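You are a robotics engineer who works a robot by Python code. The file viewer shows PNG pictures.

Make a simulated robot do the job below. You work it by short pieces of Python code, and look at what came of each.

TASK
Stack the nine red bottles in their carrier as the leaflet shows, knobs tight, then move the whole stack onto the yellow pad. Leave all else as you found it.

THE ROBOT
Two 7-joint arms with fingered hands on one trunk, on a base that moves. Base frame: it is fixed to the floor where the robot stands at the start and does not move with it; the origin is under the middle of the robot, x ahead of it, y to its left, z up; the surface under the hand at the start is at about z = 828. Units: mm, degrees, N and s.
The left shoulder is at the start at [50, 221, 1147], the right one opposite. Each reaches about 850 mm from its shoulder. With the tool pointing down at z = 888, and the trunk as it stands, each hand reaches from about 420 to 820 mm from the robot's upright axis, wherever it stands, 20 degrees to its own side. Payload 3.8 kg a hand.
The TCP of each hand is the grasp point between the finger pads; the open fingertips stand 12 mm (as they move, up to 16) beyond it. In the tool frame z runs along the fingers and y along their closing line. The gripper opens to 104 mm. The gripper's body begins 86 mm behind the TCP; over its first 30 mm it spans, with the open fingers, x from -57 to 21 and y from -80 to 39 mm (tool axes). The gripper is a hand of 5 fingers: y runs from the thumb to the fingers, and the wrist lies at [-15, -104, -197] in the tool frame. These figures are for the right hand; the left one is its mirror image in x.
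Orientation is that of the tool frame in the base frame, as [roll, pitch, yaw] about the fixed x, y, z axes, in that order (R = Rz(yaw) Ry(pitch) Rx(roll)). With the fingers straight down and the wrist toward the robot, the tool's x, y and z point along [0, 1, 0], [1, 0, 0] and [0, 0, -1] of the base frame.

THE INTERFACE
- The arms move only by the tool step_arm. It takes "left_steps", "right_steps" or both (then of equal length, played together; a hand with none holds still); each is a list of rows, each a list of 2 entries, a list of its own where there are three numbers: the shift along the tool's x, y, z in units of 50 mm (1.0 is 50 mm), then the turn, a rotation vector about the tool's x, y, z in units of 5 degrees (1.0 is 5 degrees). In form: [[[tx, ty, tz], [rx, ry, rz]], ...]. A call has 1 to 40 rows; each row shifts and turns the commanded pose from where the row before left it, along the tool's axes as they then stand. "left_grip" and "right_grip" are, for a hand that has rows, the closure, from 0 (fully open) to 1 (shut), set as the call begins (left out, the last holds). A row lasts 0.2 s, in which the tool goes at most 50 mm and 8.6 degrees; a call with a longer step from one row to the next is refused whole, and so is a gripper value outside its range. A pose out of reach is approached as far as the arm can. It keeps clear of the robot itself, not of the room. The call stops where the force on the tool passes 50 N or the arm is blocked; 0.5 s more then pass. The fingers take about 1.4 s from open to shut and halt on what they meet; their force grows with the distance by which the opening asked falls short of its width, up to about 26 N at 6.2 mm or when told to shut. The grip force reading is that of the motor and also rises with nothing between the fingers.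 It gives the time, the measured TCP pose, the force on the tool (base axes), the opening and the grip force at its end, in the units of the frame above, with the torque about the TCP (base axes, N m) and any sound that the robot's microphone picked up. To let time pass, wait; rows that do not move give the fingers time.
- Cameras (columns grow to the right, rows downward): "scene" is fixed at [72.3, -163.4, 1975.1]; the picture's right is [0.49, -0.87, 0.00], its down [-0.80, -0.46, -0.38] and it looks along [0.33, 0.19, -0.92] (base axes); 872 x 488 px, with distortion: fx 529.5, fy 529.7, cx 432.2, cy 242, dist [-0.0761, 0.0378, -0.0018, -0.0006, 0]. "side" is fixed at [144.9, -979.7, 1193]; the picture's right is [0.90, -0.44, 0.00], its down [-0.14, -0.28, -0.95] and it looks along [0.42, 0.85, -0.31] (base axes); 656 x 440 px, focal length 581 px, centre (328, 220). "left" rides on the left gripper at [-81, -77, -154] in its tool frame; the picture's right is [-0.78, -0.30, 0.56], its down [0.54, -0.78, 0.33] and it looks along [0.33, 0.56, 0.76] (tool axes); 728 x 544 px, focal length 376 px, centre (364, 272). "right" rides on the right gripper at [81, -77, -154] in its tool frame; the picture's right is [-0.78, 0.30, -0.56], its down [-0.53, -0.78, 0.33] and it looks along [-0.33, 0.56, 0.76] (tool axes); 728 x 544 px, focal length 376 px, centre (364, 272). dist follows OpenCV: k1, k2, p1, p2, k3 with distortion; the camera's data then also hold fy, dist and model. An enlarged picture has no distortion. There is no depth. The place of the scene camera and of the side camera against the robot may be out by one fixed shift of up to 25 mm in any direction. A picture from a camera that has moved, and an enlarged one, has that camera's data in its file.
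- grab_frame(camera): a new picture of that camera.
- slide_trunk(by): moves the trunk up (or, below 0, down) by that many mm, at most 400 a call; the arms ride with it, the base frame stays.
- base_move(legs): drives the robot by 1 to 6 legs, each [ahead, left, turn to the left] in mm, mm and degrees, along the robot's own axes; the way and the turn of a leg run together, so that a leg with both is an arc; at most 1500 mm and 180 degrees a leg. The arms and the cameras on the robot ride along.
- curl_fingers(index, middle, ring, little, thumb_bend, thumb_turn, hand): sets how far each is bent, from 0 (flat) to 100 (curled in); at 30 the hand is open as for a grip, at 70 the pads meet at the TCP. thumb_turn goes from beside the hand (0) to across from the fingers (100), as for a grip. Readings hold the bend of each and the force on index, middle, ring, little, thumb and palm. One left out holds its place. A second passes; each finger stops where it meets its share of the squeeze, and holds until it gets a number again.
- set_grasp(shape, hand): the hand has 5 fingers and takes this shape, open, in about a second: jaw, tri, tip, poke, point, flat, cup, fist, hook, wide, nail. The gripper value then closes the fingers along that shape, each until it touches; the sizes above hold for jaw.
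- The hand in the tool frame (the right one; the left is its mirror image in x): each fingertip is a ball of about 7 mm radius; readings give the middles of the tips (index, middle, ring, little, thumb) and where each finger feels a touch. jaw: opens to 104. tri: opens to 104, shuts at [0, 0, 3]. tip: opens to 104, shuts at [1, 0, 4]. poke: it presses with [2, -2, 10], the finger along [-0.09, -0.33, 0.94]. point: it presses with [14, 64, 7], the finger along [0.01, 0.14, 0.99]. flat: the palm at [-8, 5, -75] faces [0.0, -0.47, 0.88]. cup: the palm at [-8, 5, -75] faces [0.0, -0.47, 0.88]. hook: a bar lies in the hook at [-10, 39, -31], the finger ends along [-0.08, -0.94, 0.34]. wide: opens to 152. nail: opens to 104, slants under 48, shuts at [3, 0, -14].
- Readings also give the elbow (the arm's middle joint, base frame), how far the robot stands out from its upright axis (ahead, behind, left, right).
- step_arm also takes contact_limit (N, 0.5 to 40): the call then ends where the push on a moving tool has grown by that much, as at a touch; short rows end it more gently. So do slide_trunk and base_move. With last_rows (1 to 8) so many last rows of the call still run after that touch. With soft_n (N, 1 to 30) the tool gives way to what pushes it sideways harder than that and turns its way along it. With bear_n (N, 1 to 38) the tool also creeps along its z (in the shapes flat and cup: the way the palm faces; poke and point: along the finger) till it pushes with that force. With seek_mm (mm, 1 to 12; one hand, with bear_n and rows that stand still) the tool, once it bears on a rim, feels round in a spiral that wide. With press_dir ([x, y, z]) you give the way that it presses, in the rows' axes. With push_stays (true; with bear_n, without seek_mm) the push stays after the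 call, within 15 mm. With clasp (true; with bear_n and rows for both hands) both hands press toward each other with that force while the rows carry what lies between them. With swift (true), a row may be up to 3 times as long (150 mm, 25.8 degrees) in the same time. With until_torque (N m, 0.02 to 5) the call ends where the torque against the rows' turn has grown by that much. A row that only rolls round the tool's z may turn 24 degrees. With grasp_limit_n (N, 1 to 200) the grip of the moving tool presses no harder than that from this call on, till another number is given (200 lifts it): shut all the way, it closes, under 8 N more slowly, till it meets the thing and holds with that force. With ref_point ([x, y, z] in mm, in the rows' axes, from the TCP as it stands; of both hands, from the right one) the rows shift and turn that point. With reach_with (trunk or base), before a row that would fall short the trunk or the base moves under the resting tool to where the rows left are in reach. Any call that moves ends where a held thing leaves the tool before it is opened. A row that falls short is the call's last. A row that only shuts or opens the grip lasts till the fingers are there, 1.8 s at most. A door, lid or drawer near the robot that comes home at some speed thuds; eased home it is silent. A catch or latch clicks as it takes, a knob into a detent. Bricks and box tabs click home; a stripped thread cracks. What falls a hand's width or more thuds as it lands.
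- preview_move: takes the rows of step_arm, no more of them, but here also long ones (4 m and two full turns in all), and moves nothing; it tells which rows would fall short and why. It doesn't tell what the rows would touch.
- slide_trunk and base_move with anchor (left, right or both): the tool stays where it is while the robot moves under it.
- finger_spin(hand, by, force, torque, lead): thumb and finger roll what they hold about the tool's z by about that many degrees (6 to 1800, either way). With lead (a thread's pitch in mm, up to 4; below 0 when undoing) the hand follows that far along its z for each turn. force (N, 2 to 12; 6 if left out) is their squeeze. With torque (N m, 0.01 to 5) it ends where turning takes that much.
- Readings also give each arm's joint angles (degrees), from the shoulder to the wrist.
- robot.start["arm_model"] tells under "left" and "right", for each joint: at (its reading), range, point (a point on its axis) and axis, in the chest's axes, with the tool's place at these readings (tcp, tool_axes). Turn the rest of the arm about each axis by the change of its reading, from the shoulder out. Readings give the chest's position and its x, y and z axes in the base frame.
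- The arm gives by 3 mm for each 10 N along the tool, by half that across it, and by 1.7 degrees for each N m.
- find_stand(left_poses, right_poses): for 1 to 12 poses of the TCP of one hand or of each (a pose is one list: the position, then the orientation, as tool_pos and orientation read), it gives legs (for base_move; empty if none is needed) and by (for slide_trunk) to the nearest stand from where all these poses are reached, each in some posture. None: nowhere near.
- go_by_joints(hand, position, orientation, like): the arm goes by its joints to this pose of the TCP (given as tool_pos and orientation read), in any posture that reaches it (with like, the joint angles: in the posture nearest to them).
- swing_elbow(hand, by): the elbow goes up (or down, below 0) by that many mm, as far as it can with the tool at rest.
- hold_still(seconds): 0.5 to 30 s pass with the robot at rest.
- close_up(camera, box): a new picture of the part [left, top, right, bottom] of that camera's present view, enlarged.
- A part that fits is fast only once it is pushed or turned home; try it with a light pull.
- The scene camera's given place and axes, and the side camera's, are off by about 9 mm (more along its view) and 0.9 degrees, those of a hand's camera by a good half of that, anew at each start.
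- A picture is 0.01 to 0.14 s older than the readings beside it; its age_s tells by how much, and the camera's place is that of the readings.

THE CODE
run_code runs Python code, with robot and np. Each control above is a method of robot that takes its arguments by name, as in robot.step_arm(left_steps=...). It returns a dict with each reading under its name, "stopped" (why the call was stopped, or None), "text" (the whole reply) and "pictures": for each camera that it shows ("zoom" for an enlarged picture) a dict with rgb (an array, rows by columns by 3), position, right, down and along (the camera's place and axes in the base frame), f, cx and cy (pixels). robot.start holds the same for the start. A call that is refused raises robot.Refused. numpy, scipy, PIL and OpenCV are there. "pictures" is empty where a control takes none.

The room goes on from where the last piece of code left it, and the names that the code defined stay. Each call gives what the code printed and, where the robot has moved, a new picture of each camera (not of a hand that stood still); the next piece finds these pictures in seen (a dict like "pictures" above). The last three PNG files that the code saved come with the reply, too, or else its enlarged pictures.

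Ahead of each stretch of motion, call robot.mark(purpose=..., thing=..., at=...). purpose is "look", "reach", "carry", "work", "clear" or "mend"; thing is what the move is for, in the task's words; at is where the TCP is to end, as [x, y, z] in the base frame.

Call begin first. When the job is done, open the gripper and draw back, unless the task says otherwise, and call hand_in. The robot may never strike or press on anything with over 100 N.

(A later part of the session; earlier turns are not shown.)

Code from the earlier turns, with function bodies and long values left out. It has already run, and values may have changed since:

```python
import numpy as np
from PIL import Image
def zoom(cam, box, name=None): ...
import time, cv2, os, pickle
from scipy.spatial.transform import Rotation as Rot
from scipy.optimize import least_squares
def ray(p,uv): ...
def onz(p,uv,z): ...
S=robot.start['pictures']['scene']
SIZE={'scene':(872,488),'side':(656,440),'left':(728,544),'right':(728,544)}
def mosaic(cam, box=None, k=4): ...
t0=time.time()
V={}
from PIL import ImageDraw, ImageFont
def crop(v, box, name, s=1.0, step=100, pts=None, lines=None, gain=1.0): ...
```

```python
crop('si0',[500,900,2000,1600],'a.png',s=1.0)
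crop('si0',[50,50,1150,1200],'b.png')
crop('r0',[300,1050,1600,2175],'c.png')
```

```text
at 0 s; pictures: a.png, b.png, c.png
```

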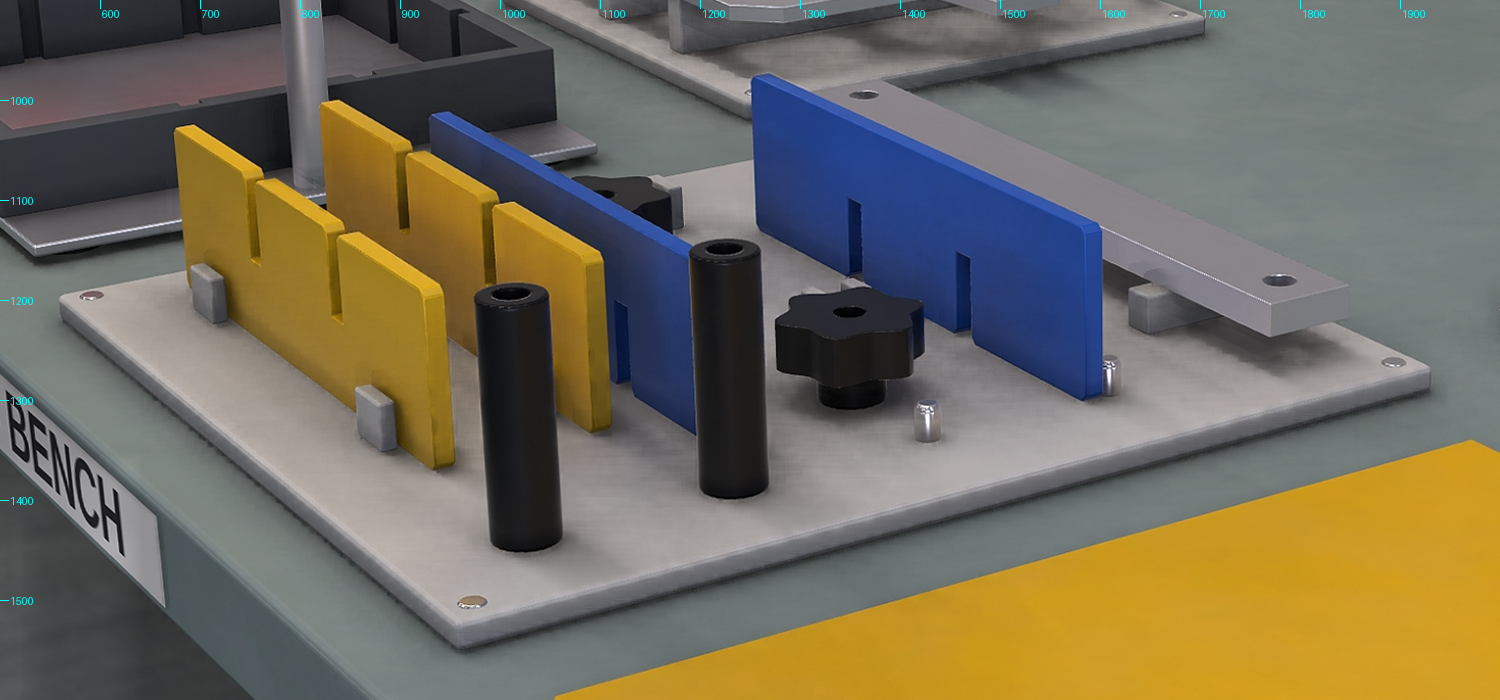

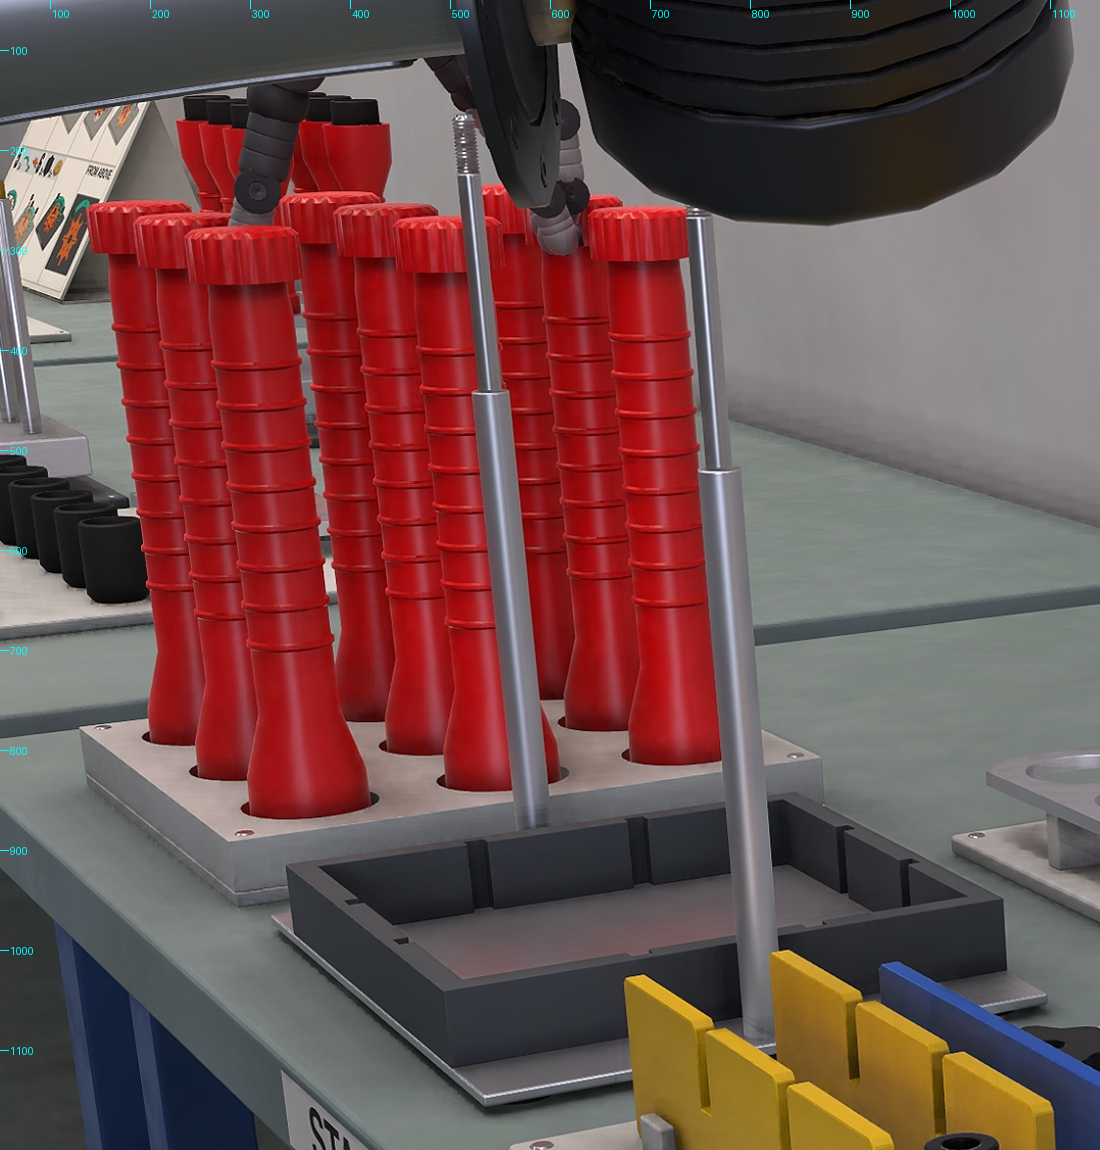

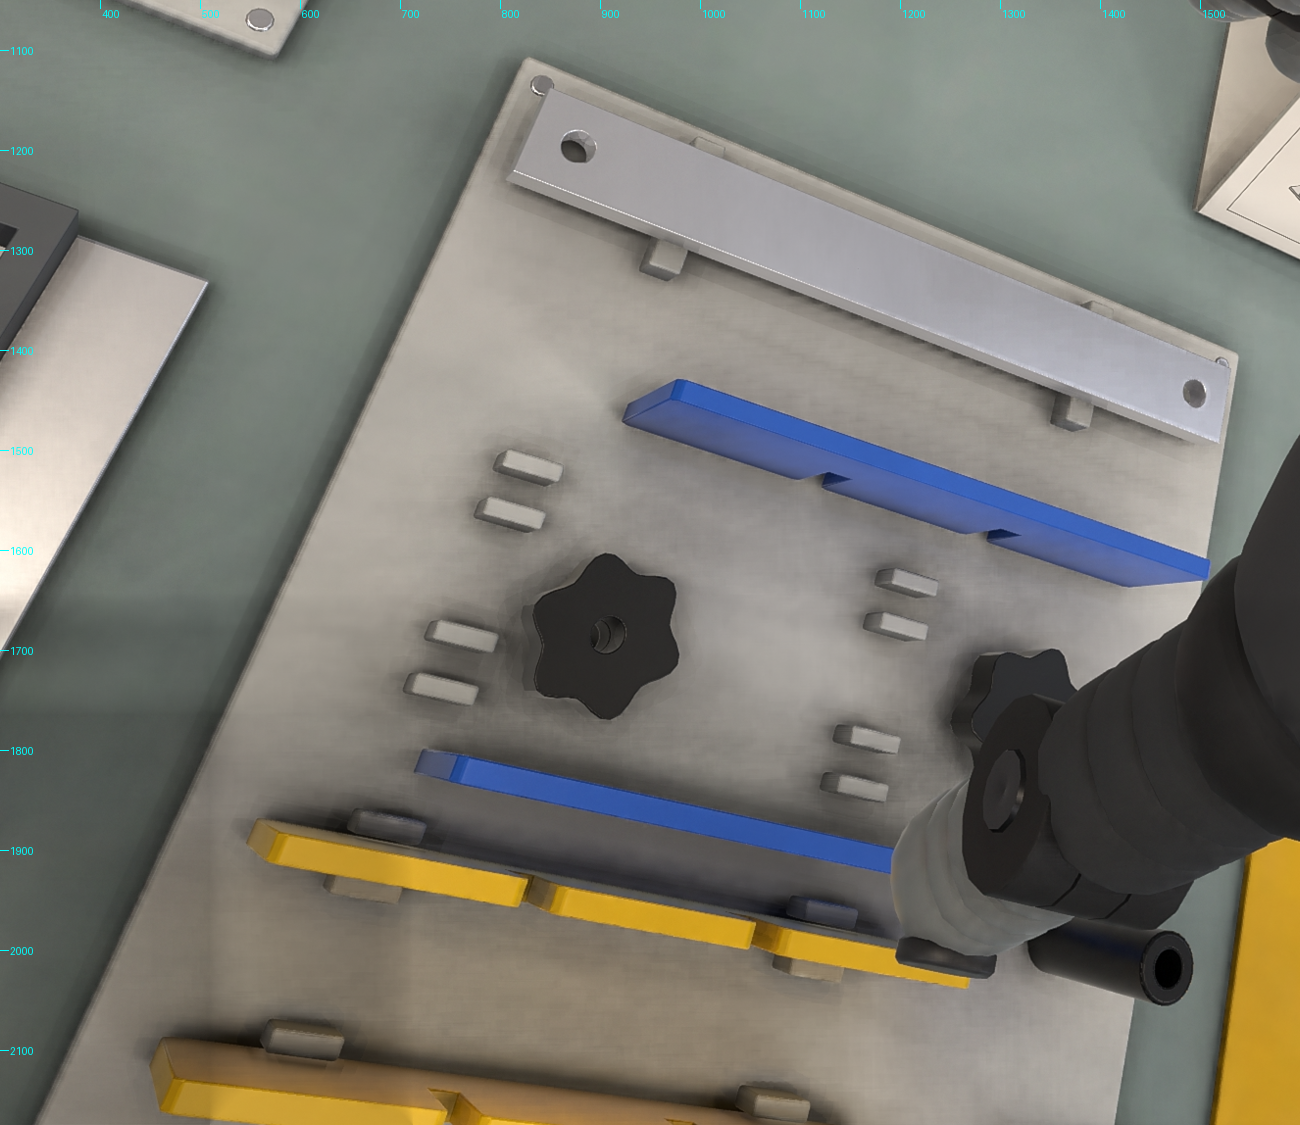

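```python
crop('r0',[0,150,1000,1350],'a.png',s=1.0)
crop('l0',[1100,0,2311,1350],'b.png',s=1.0)
crop('sc0',[1300,200,2100,850],'c.png')
```

```text
at 0 s; pictures: a.png, b.png, c.png
```

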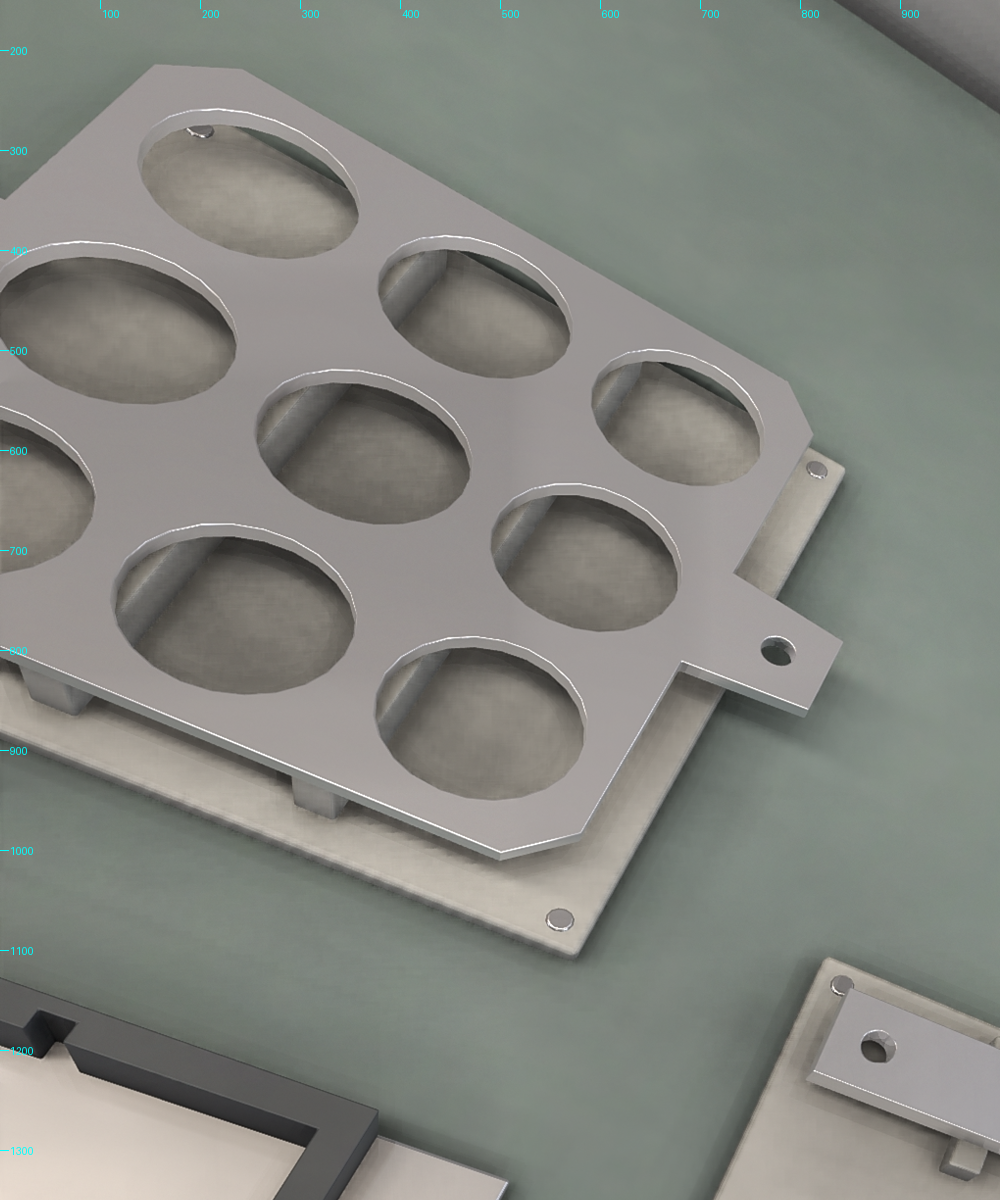

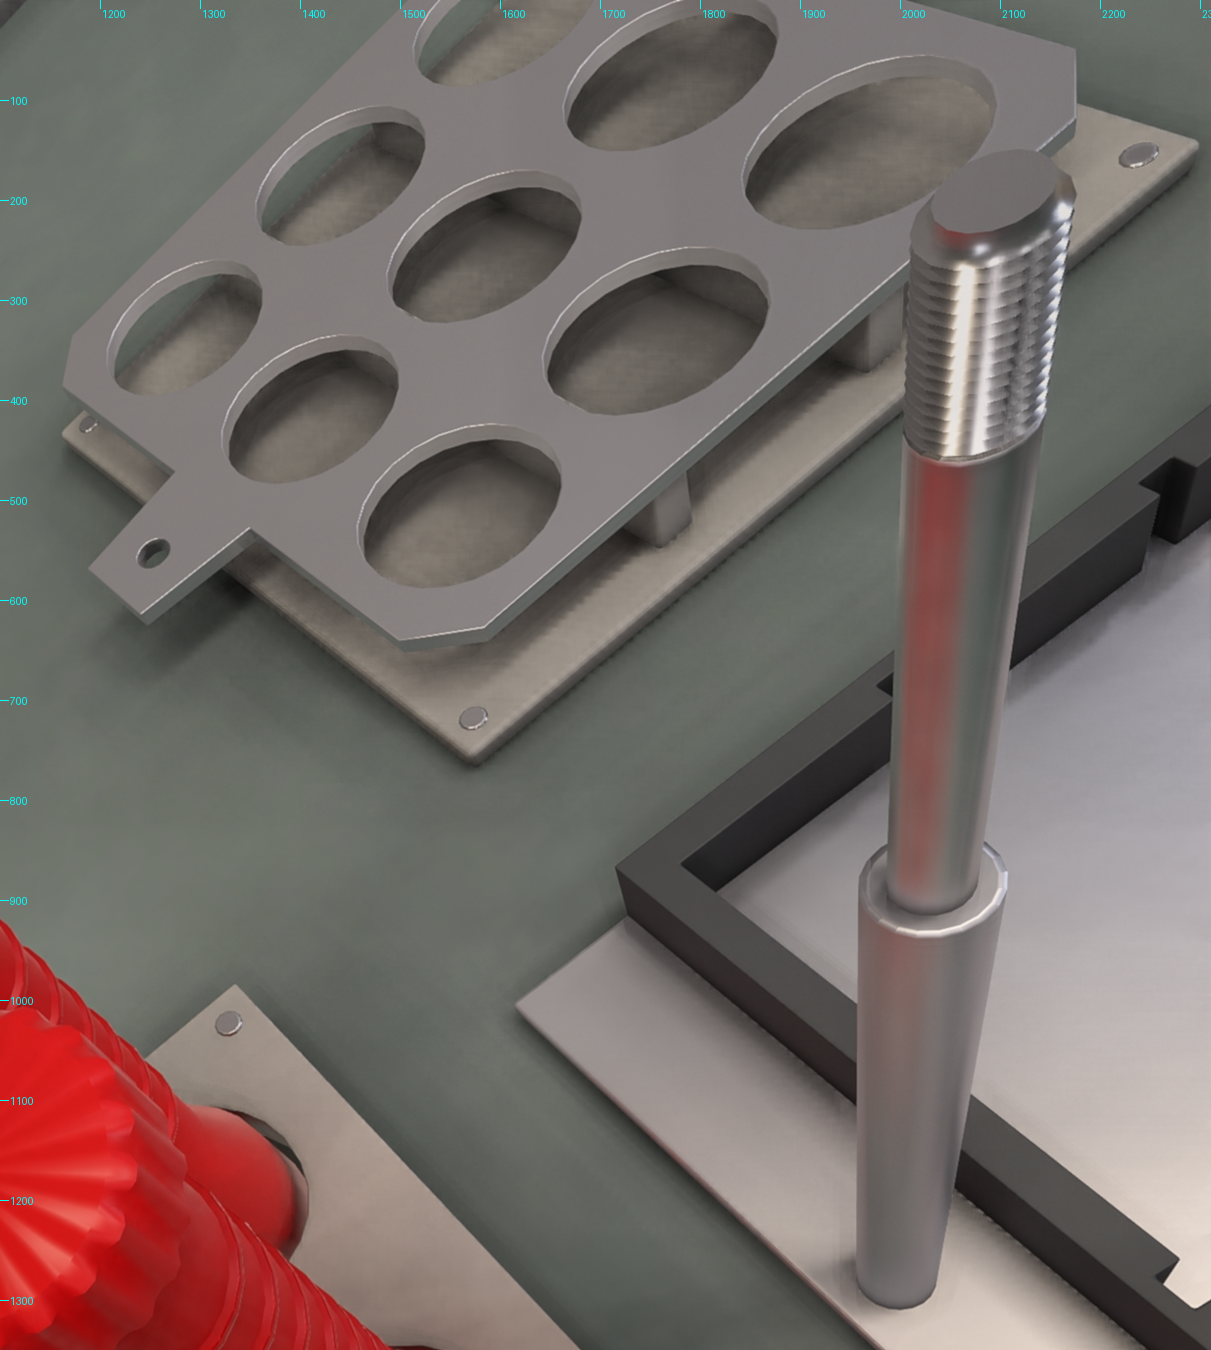

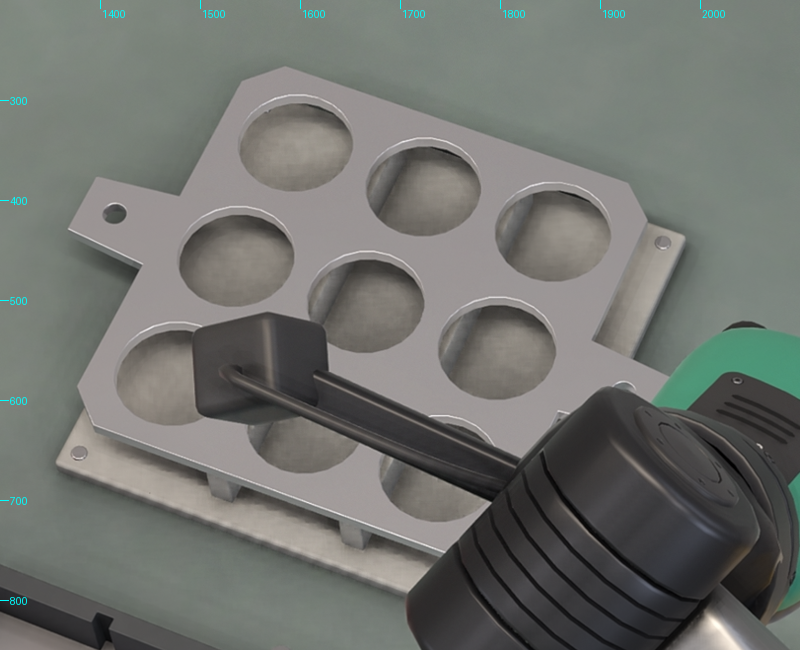

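```python
crop('si0',[950,680,1800,1100],'a.png',s=1.5)
crop('r0',[0,1100,700,2175],'b.png',s=1.0)
crop('l0',[500,600,2311,2175],'c.png',s=0.7)
```

```text
at 0 s; pictures: a.png, b.png, c.png
```

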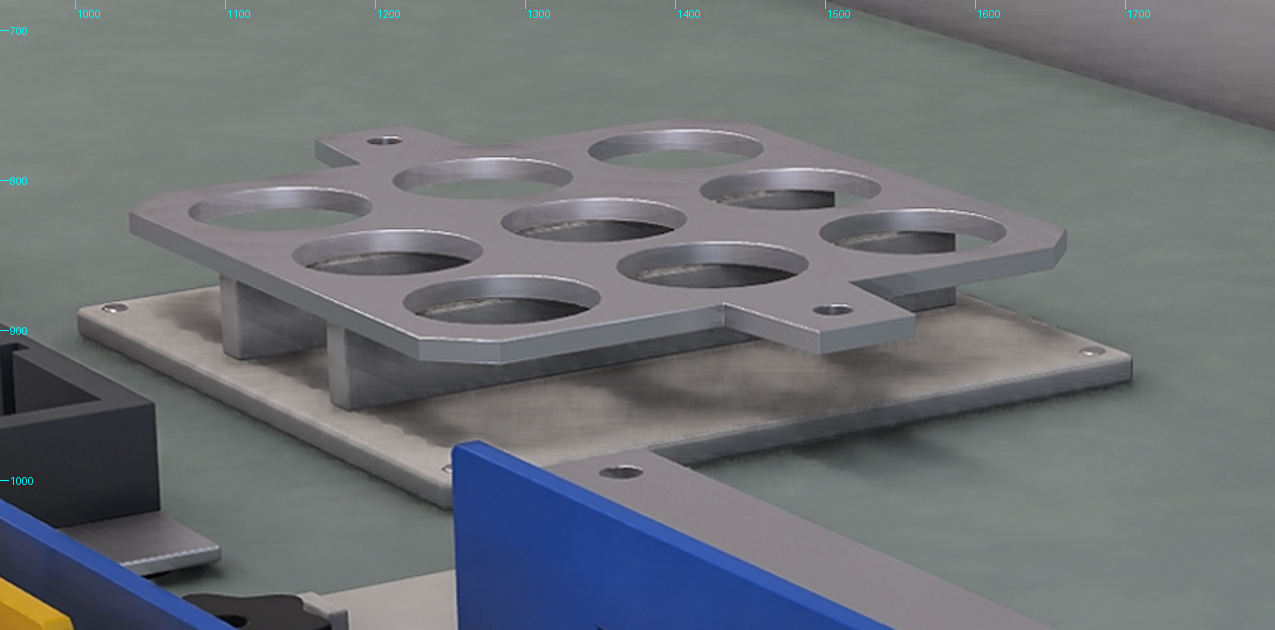

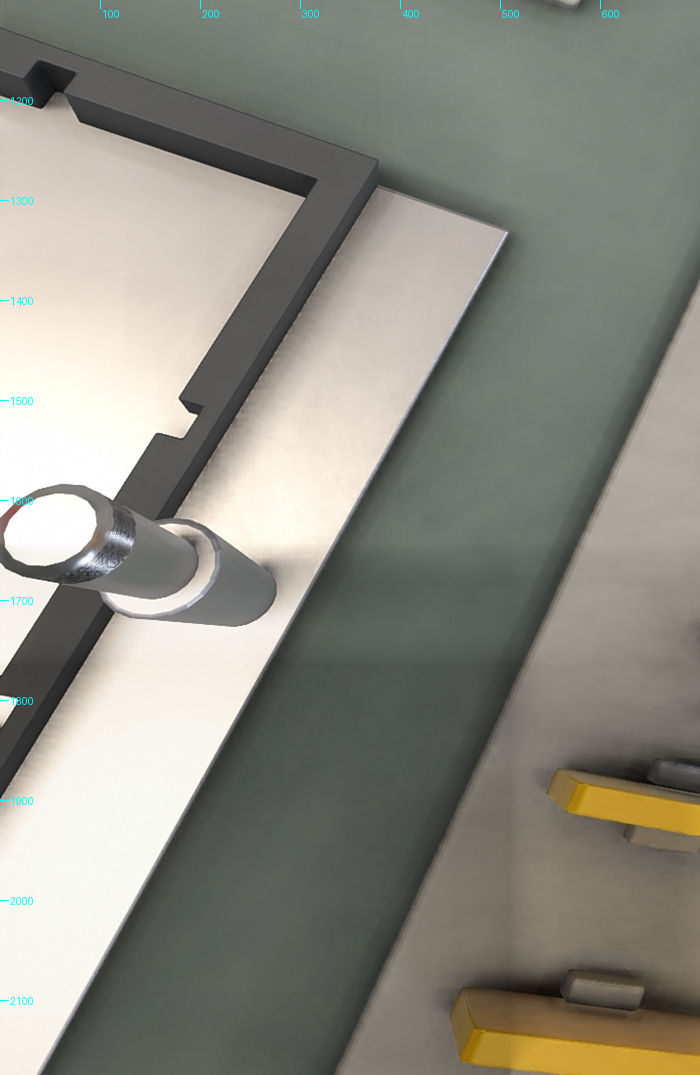

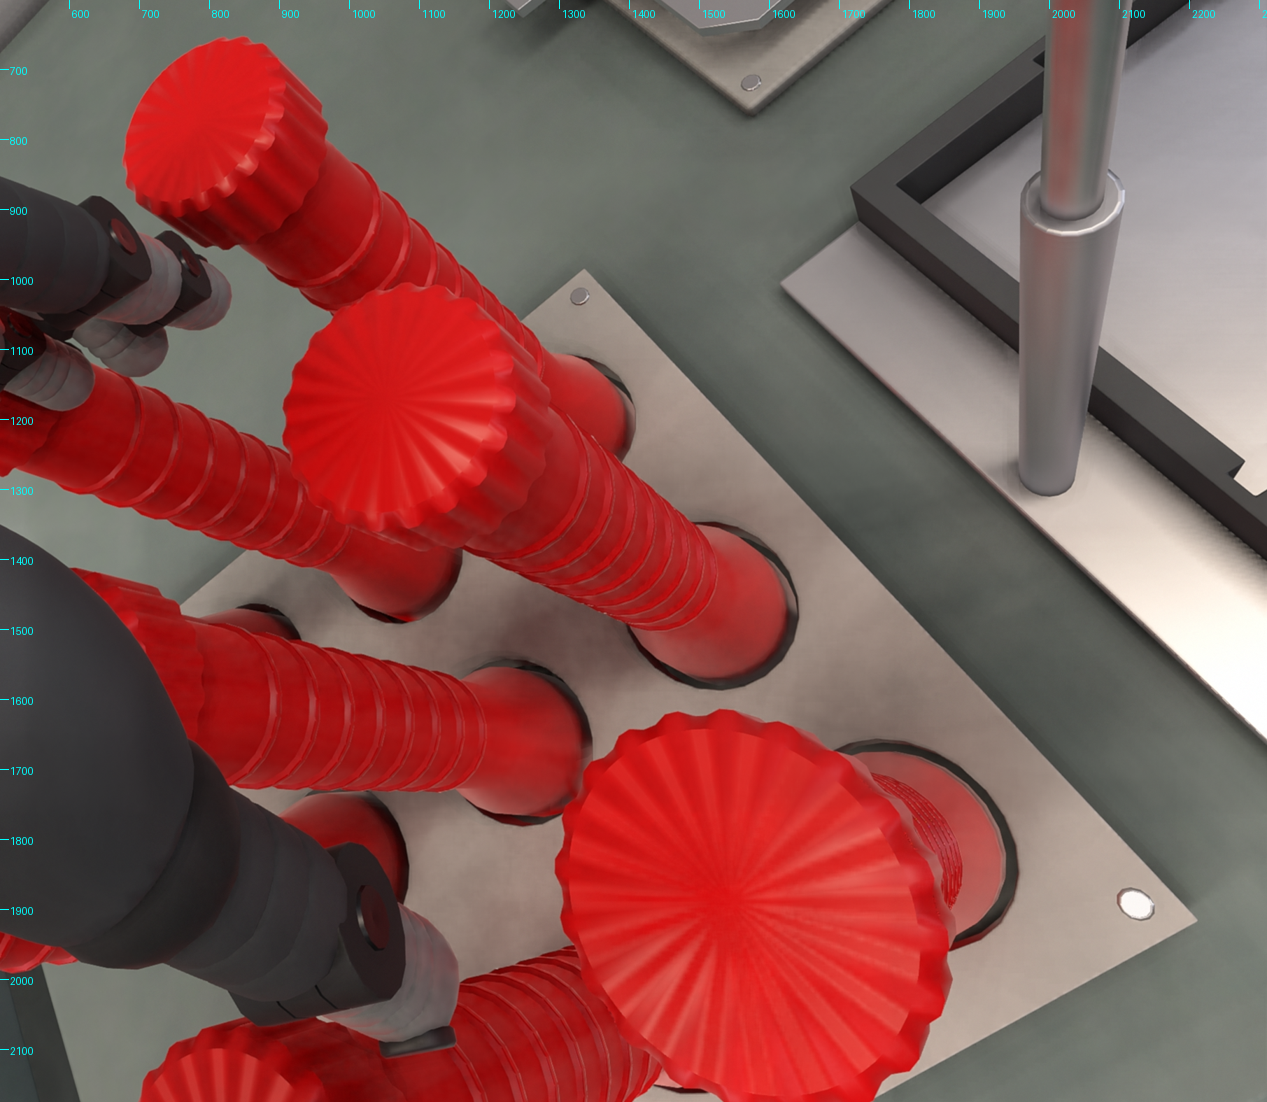

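```python
OBS={}
OBS['sc0']=dict(tNL=(1707,1474),tNR=(2393,1748),tFR=(2621,1070),kNR=(849,1085),kFR=(1118,617),kNL=(252,888),sNL=(1379,652),sFR=(1963,442),
 barR=(2556,1076),knob1=(2017,1199),knob2=(2360,1307),sp1=(2370,1610),sp2=(2424,1455),rodL=(921,598),rodR=(1580,855),
 foFL=(1264,751),foFR=(1694,918),foNL=(1028,1171),foNR=(1481,1360),fiFL=(1277,777),fiFR=(1664,929),fiNL=(1060,1160),fiNR=(1467,1329),
 bFL=(1205,756),bFR=(1771,977),bNL=(973,1163),bNR=(1564,1410),earL=(1414,413),capNR=(609,712),capMR=(727,529),capFR=(846,345))
OBS['si0']=dict(tNL=(591,1196),tNR=(972,1502),tFR=(1893,1262),kNL=(152,777),kNR=(294,883),kFR=(845,805),sNL=(1026,885),sFR=(1678,914),
 barR=(1779,1180),barL=(1364,994),knob2=(1349,1212),knob1=(1105,1094),sp1=(1012,1193),sp2=(1225,1148),rodL=(513,163),
 foNL=(336,914),foNR=(493,1041),foFR=(1053,949),foFL=(842,843),earL=(1206,773),earR=(1505,886),bNR=(535,1146),bFR=(1096,1044))
OBS['r0']=dict(tFL=(842,1135),sNR=(560,1069),sFR=(817,619),barL=(878,1196),barR=(1495,1443),knob1=(908,1685),sp2=(1467,2018),rodR=(50,1631),
 foFR=(378,1260),fiFR=(317,1279),bFR=(508,1332),earR=(778,800))
OBS['l0']=dict(sNL=(1573,718),sNR=(2239,154),earL=(1253,553),rodL=(2093,191),foFL=(1715,867),fiFL=(1781,863),bFL=(1615,1005),kFR=(1329,1023),kNR=(2123,1892),
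 capNR=(1535,1890),capMR=(1057,1176),capFR=(793,780))
SAMEZ=[['tNL','tNR','tFR','tFL'],['kNR','kFR','kNL'],['sNL','sFR','sNR'],['barR','barL'],['knob1','knob2'],['sp1','sp2'],['rodL','rodR'],
 ['foFL','foFR','foNL','foNR','fiFL','fiFR','fiNL','fiNR'],['bFL','bFR','bNL','bNR'],['earL','earR'],['capNR','capMR','capFR']]
CAL={c:np.zeros(6) for c in SIZE}
VD={}
def camR(p): 
    R=np.array([p['right'],p['down'],p['along']],float).T
    u,s,vt=np.linalg.svd(R); return u@vt
def pose_of(p,cal=None,vd=None):
    R=camR(p); o=np.array(p['position'],float)
    c=CAL[p['cam']] if cal is None else cal
    o=o+R@c[:3]; R=R@Rot.from_rotvec(np.radians(c[3:])).as_matrix()
    if vd is None: vd=p.get('vd')
    if vd is not None:
        o=o+vd[:3]; R=Rot.from_rotvec(np.radians(vd[3:])).as_matrix()@R
    return o,R
def proj(p,X,oR=None):
    p=V[p] if isinstance(p,str) else p
    o,R=pose_of(p) if oR is None else oR
    q=(np.asarray(X,float)-o)@R
    return np.stack([p['cx']+p['f']*q[...,0]/q[...,2],p['cy']+p['f']*q[...,1]/q[...,2]],-1)
def ray(p,uv):
    p=V[p] if isinstance(p,str) else p
    o,R=pose_of(p); d=R@np.array([(uv[0]-p['cx'])/p['f'],(uv[1]-p['cy'])/p['f'],1.0]); return o,d/np.linalg.norm(d)
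def onz(p,uv,z):
    o,d=ray(p,uv); return o+d*(z-o[2])/d[2]
def tri(obs):
    A=np.zeros((3,3));b=np.zeros(3);rs=[]
    for p,uv in obs:
        o,d=ray(p,uv); M=np.eye(3)-np.outer(d,d); A+=M;b+=M@o; rs.append((o,M))
    X=np.linalg.solve(A,b); return X,[round(float(np.linalg.norm(M@(X-o))),2) for o,M in rs]
PT={}
EXTRA=[]
def BA(verbose=True):
    names=sorted({n for o in OBS.values() for n in o})
    for n in names:
        if n not in PT:
            ob=[(v,o[n]) for v,o in OBS.items() if n in o]
            PT[n]=tri(ob)[0] if len(ob)>1 else onz(*ob[0],845)
    cams=list(SIZE); hv=[v for v in OBS if V[v]['cam'] in('left','right')]
    def unpack(x):
        cal={c:x[6*i:6*i+6] for i,c in enumerate(cams)}; k=24
        vd={v:x[k+6*i:k+6*i+6] for i,v in enumerate(hv)}; k+=6*len(hv)
        P={n:x[k+3*i:k+3*i+3] for i,n in enumerate(names)}
        return cal,vd,P
    def res(x):
        cal,vd,P=unpack(x); r=[]
        for v,o in OBS.items():
            p=V[v]; oR=pose_of(p,cal[p['cam']],vd.get(v,np.zeros(6)))
            r.append(((proj(p,np.array([P[n] for n in o]),oR)-np.array(list(o.values())))/1.3).ravel())
        for c in cams:
            s=np.array([12,12,14,.6,.6,.6]) if c in('scene','side') else np.array([3,3,4,.35,.35,.35])
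            r.append(cal[c]/s)
        for v in hv: r.append(vd[v]/np.array([.6,.6,.6,.06,.06,.06]))
        for g in SAMEZ:
            z=np.array([P[n][2] for n in g if n in P]); r.append((z-z.mean())/0.15)
        for f in EXTRA: r.append(np.atleast_1d(f(P,cal)))
        return np.concatenate(r)
    x0=np.concatenate([CAL[c] for c in cams]+[V[v].get('vd',np.zeros(6)) for v in hv]+[PT[n] for n in names])
    s=least_squares(res,x0,loss='soft_l1',f_scale=2.0,x_scale='jac')
    cal,vd,P=unpack(s.x)
    for c in cams: CAL[c]=cal[c].copy()
    for v in hv: V[v]['vd']=vd[v].copy()
    for n in names: PT[n]=P[n].copy()
    cov=np.linalg.pinv(s.jac.T@s.jac); sd=unpack(np.sqrt(np.diag(cov)))
    if verbose:
        print('cost',s.cost,len(s.fun))
        for c in cams: print(c,CAL[c],'+-',sd[0][c])
        for v in hv: print(v,V[v]['vd'])
        for v,o in OBS.items():
            e={n:np.round(proj(v,PT[n])-o[n],1) for n in o}
            print(v,'rms',np.sqrt(np.mean([q@q for q in e.values()])).round(2),{n:q.tolist() for n,q in e.items() if q@q>6})
    return sd[2]
sd=BA()
for n in sorted(PT): print(n,PT[n],sd[n])
```

```text
cost 114.35002173554405 227
scene [13.9  -1.15  7.5   0.75 -0.12 -0.78] +- [3.77 3.21 7.22 0.14 0.14 0.2 ]
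side [ 3.25 11.57 15.15 -0.29 -0.03  0.25] +- [5.77 5.07 9.49 0.08 0.21 0.09]
left [-0.24  0.87  3.16  0.23  0.22  0.28] +- [2.4  2.56 3.24 0.16 0.16 0.19]
right [ 1.8   0.59 -4.7   0.02  0.18 -0.19] +- [2.56 2.24 3.09 0.18 0.18 0.19]
r0 [-0.05 -0.04  0.1  -0.01 -0.    0.  ]
l0 [ 0.01  0.05 -0.06 -0.    0.   -0.01]
sc0 rms 1.53 {'kNL': [2.2, -1.8], 'capMR': [3.4, -5.6]}
si0 rms 10.57 {'kNL': [-49.7, -8.5], 'foFL': [3.1, -0.5]}
r0 rms 0.54 {}
l0 rms 0.64 {}
bFL [456.66 354.95 836.51] [3.06 2.8  4.91]
bFR [489.42 109.59 836.53] [3.09 2.67 4.91]
bNL [269.65 330.04 836.52] [2.73 2.75 4.91]
bNR [301.77  85.08 836.52] [2.62 2.69 4.91]
barL [562.77  50.57 859.47] [3.47 2.93 4.75]
barR [ 595.76 -171.75  859.42] [3.82 4.24 4.75]
capFR [ 445.47  440.45 1068.78] [3.07 3.07 3.51]
capMR [ 371.01  430.24 1068.85] [2.78 2.99 3.52]
capNR [ 295.79  419.78 1068.81] [2.67 2.94 3.52]
earL [619.64 358.88 866.2 ] [3.93 2.95 4.72]
earR [652.58 136.65 866.16] [4.03 2.81 4.72]
fiFL [454.15 313.46 862.68] [3.   2.64 4.72]
fiFR [476.09 148.45 862.7 ] [3.01 2.57 4.72]
fiNL [282.61 291.38 862.7 ] [2.68 2.6  4.72]
fiNR [304.54 125.71 862.7 ] [2.63 2.56 4.72]
foFL [461.09 323.83 862.72] [3.03 2.67 4.72]
foFR [485.8  141.   862.68] [3.05 2.58 4.72]
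foNL [272.93 299.06 862.73] [2.66 2.62 4.72]
foNR [296.97 114.98 862.71] [2.6  2.59 4.72]
kFR [483.36 411.87 856.32] [3.22 3.06 4.78]
kNL [217.28 628.67 856.2 ] [3.25 4.58 4.79]
kNR [267.09 379.73 856.34] [2.72 2.87 4.78]
knob1 [449.67 -21.66 862.07] [2.97 3.16 4.73]
knob2 [ 476.39 -149.52  862.02] [3.2  4.   4.73]
rodL [ 364.49  331.62 1115.07] [2.64 2.53 3.25]
rodR [ 393.94  109.31 1115.08] [2.6  2.43 3.26]
sFR [737.62 166.2  838.6 ] [4.65 2.94 4.92]
sNL [530.22 320.55 838.62] [3.37 2.74 4.91]
sNR [557.28 139.47 838.64] [3.45 2.72 4.92]
sp1 [ 369.33 -201.97  900.72] [2.95 4.3  4.47]
sp2 [ 426.47 -193.47  900.73] [3.07 4.25 4.47]
tFL [582.51  67.3  837.36] [3.63 2.91 4.91]
tFR [ 620.87 -191.99  837.36] [4.01 4.42 4.91]
tNL [307.83  27.16 837.38] [2.65 2.94 4.9 ]
tNR [ 346.56 -232.84  837.33] [2.99 4.55 4.91]
at 0 s; pictures: none, as the robot has not moved
```

```python
OBS['sc0']['kNL']=(352,888); OBS['sc0'].pop('capMR'); OBS['l0'].pop('capMR'); PT.pop('capMR')
EXTRA=[lambda P,cal:(P['tNL'][2]-837)/2.0]
sd=BA()
def Rz(a): return Rot.from_euler('z',a,degrees=True).as_matrix()
def plane(v,O,eu,ev,ur,vr,res=5,name=None,grid=10,lines=None,gain=1.0,pts=None):
    """rectify view on a plane: picture x along eu, picture y (down) along ev"""
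    p=V[v] if isinstance(v,str) else v
    us=np.arange(ur[0],ur[1],1/res); vs=np.arange(vr[0],vr[1],1/res)
    U,W=np.meshgrid(us,vs); X=np.asarray(O)+U[...,None]*np.asarray(eu)+W[...,None]*np.asarray(ev)
    q=proj(p,X).astype(np.float32)
    img=cv2.remap(p['rgb'],q[...,0],q[...,1],cv2.INTER_CUBIC)
    raw=img.copy()
    if gain!=1.0: img=(255*(img/255.)**(1/gain)).astype(np.uint8)
    im=Image.fromarray(img); d=ImageDraw.Draw(im,'RGBA')
    T=lambda u,w:((u-ur[0])*res,(w-vr[0])*res)
    if grid:
        for u in np.arange(np.ceil(ur[0]/grid)*grid,ur[1],grid):
            d.line([T(u,vr[0]),T(u,vr[1])],fill=(0,255,255,50)); d.text((T(u,0)[0]+1,1),'%g'%u,fill=(0,255,255,255))
        for w in np.arange(np.ceil(vr[0]/grid)*grid,vr[1],grid):
            d.line([T(ur[0],w),T(ur[1],w)],fill=(0,255,255,50)); d.text((1,T(0,w)[1]+1),'%g'%w,fill=(0,255,255,255))
    if lines:
        for l in lines: d.line([T(*q_) for q_ in l],fill=(0,255,0,200))
    if name: im.save(name)
    plane.raw=raw
    return im
def top(v,O,yaw,ur,vr,**k):
    """picture right = -y of the turned frame, picture down = -x"""
    R=Rz(yaw); return plane(v,O,-R[:,1],-R[:,0],ur,vr,**k)
C=np.mean([PT[n] for n in ['foFL','foFR','foNL','foNR']],0)
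d=PT['foFL']+PT['foFR']-PT['foNL']-PT['foNR']; e=PT['foFL']-PT['foFR']+PT['foNL']-PT['foNR']
print(C,np.degrees(np.arctan2(d[1],d[0])),np.degrees(np.arctan2(-e[0],e[1])))
YAW=7.55
for n in sorted(PT): print(n,PT[n],(PT[n]-[C[0],C[1],0])@Rz(YAW))
top('sc0',C,YAW,(-110,110),(-110,110),name='a.png',gain=1.6)
```

```text
cost 15.983949215850757 223
scene [15.75  0.73  8.25  0.84 -0.23 -0.79] +- [3.47 3.05 6.49 0.13 0.14 0.2 ]
side [ 1.65 10.55 16.16 -0.35  0.05  0.19] +- [5.17 2.34 7.39 0.07 0.21 0.09]
left [-0.28  1.35  4.17  0.24  0.19  0.29] +- [2.39 2.41 2.49 0.15 0.16 0.19]
right [ 2.43  0.53 -4.6   0.03  0.05 -0.16] +- [2.65 2.24 2.46 0.18 0.18 0.19]
r0 [-0.04 -0.05  0.11 -0.    0.    0.  ]
l0 [ 0.01  0.06 -0.07 -0.    0.   -0.01]
sc0 rms 0.62 {}
si0 rms 0.88 {'foFL': [2.5, -1.0]}
r0 rms 0.44 {}
l0 rms 0.52 {}
[379.44 220.35 861.78] 7.745259110884678 7.540437694130524
bFL [456.85 355.82 835.82] [ 94.54 124.12 835.82]
bFR [489.56 110.21 835.83] [  94.7  -123.66  835.83]
bNL [269.61 330.62 835.83] [-94.39 123.75 835.83]
bNR [301.97  85.47 835.83] [ -94.52 -123.53  835.83]
barL [562.86  51.04 859.11] [ 159.58 -191.94  859.11]
barR [ 595.74 -171.09  859.09] [ 162.99 -416.46  859.09]
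capFR [ 446.23  441.39 1067.35] [  95.25  210.35 1067.35]
capNR [ 296.03  420.64 1067.33] [ -56.37  209.51 1067.33]
earL [620.02 359.73 865.34] [256.81 106.57 865.34]
earR [653.01 137.37 865.33] [ 260.29 -118.2   865.33]
fiFL [454.42 314.3  861.75] [ 86.67  83.28 861.75]
fiFR [476.23 149.13 861.78] [ 86.59 -83.31 861.78]
fiNL [282.63 291.97 861.78] [-86.56  83.73 861.78]
fiNR [304.67 126.13 861.78] [-86.51 -83.57 861.78]
foFL [461.38 324.66 861.79] [ 94.93  92.65 861.79]
foFR [486.   141.67 861.76] [ 95.3  -92.   861.76]
foNL [273.2  299.61 861.79] [-94.9   92.54 861.79]
foNR [297.18 115.44 861.8 ] [-95.33 -93.19 861.8 ]
kFR [483.68 412.7  855.53] [128.61 176.99 855.53]
kNL [235.53 596.71 855.53] [-93.21 392.01 855.53]
kNR [267.43 380.56 855.52] [-89.99 173.54 855.52]
knob1 [449.67 -21.28 861.75] [  37.88 -248.76  861.75]
knob2 [ 476.36 -148.98  861.73] [  47.56 -378.86  861.73]
rodL [ 364.83  332.2  1113.95] [   0.21  112.8  1113.95]
rodR [ 394.06  109.41 1113.95] [  -0.08 -111.9  1113.95]
sFR [738.2  167.15 837.64] [348.66 -99.87 837.64]
sNL [530.6  321.39 837.64] [163.13  80.31 837.64]
sNR [557.6  140.27 837.65] [ 166.1  -102.79  837.65]
sp1 [ 369.22 -201.59  900.59] [ -65.57 -416.93  900.59]
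sp2 [ 426.43 -192.97  900.59] [  -7.72 -415.91  900.59]
tFL [582.54  67.89 837.1 ] [ 181.31 -177.82  837.1 ]
tFR [ 620.89 -191.26  837.12] [ 185.27 -439.77  837.12]
tNL [307.95  27.35 837.09] [ -96.23 -181.93  837.09]
tNR [ 346.56 -232.24  837.1 ] [ -92.06 -444.35  837.1 ]
at 0 s; pictures: a.png
```

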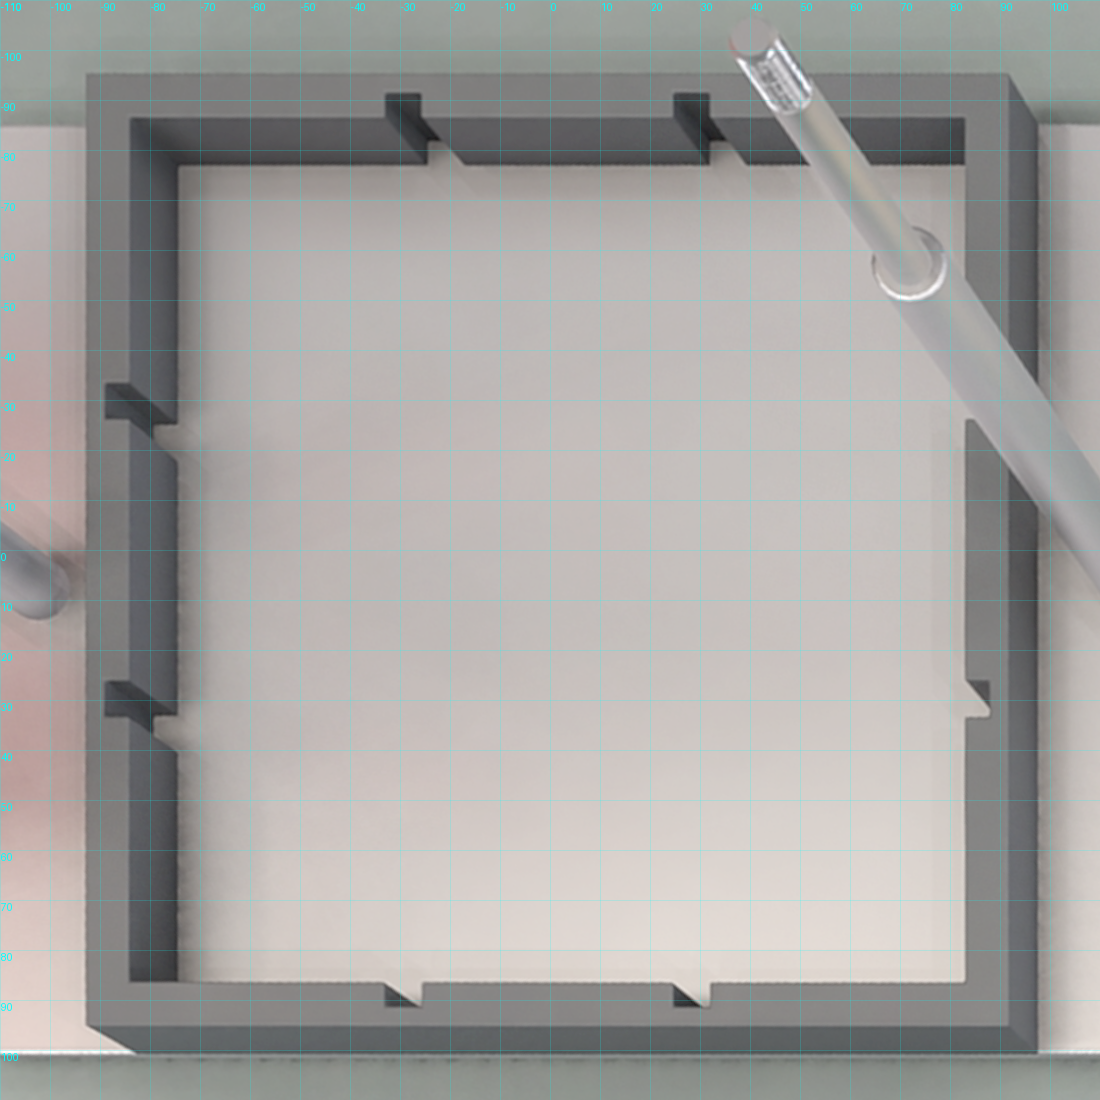

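```python
C=C+Rz(YAW)@np.array([0.1,0.5,0]); print(C)
for n,o in dict(y1L=[('sc0',(1762,1370)),('si0',(686,1026))],y2L=[('sc0',(1811,1258)),('si0',(832,1001))],b1L=[('sc0',(1912,1234)),('si0',(941,1013))],b2L=[('sc0',(2058,1021)),('si0',(763,974+0))]).items():
    if n=='b2L': o[1]=('si0',(1263,974))
    print(n,tri(o))
T0=np.array([450,-80,0.]); TY=8.45
top('sc0',[450,-80,887.5],TY,(-130,150),(-140,150),name='a.png',res=4.5)
top('r0',[450,-80,887.5],TY,(-130,150),(-140,150),name='b.png',res=4.5)
```

```text
[379.47 220.86 861.78]
y1L (array([339.22,  21.55, 886.58]), [0.65, 0.65])
y2L (array([383.68,  28.04, 886.58]), [0.56, 0.56])
b1L (array([409.61,   1.54, 886.52]), [0.82, 0.82])
b2L (array([508.67,  -3.15, 886.93]), [0.63, 0.63])
at 0 s; pictures: a.png, b.png
```

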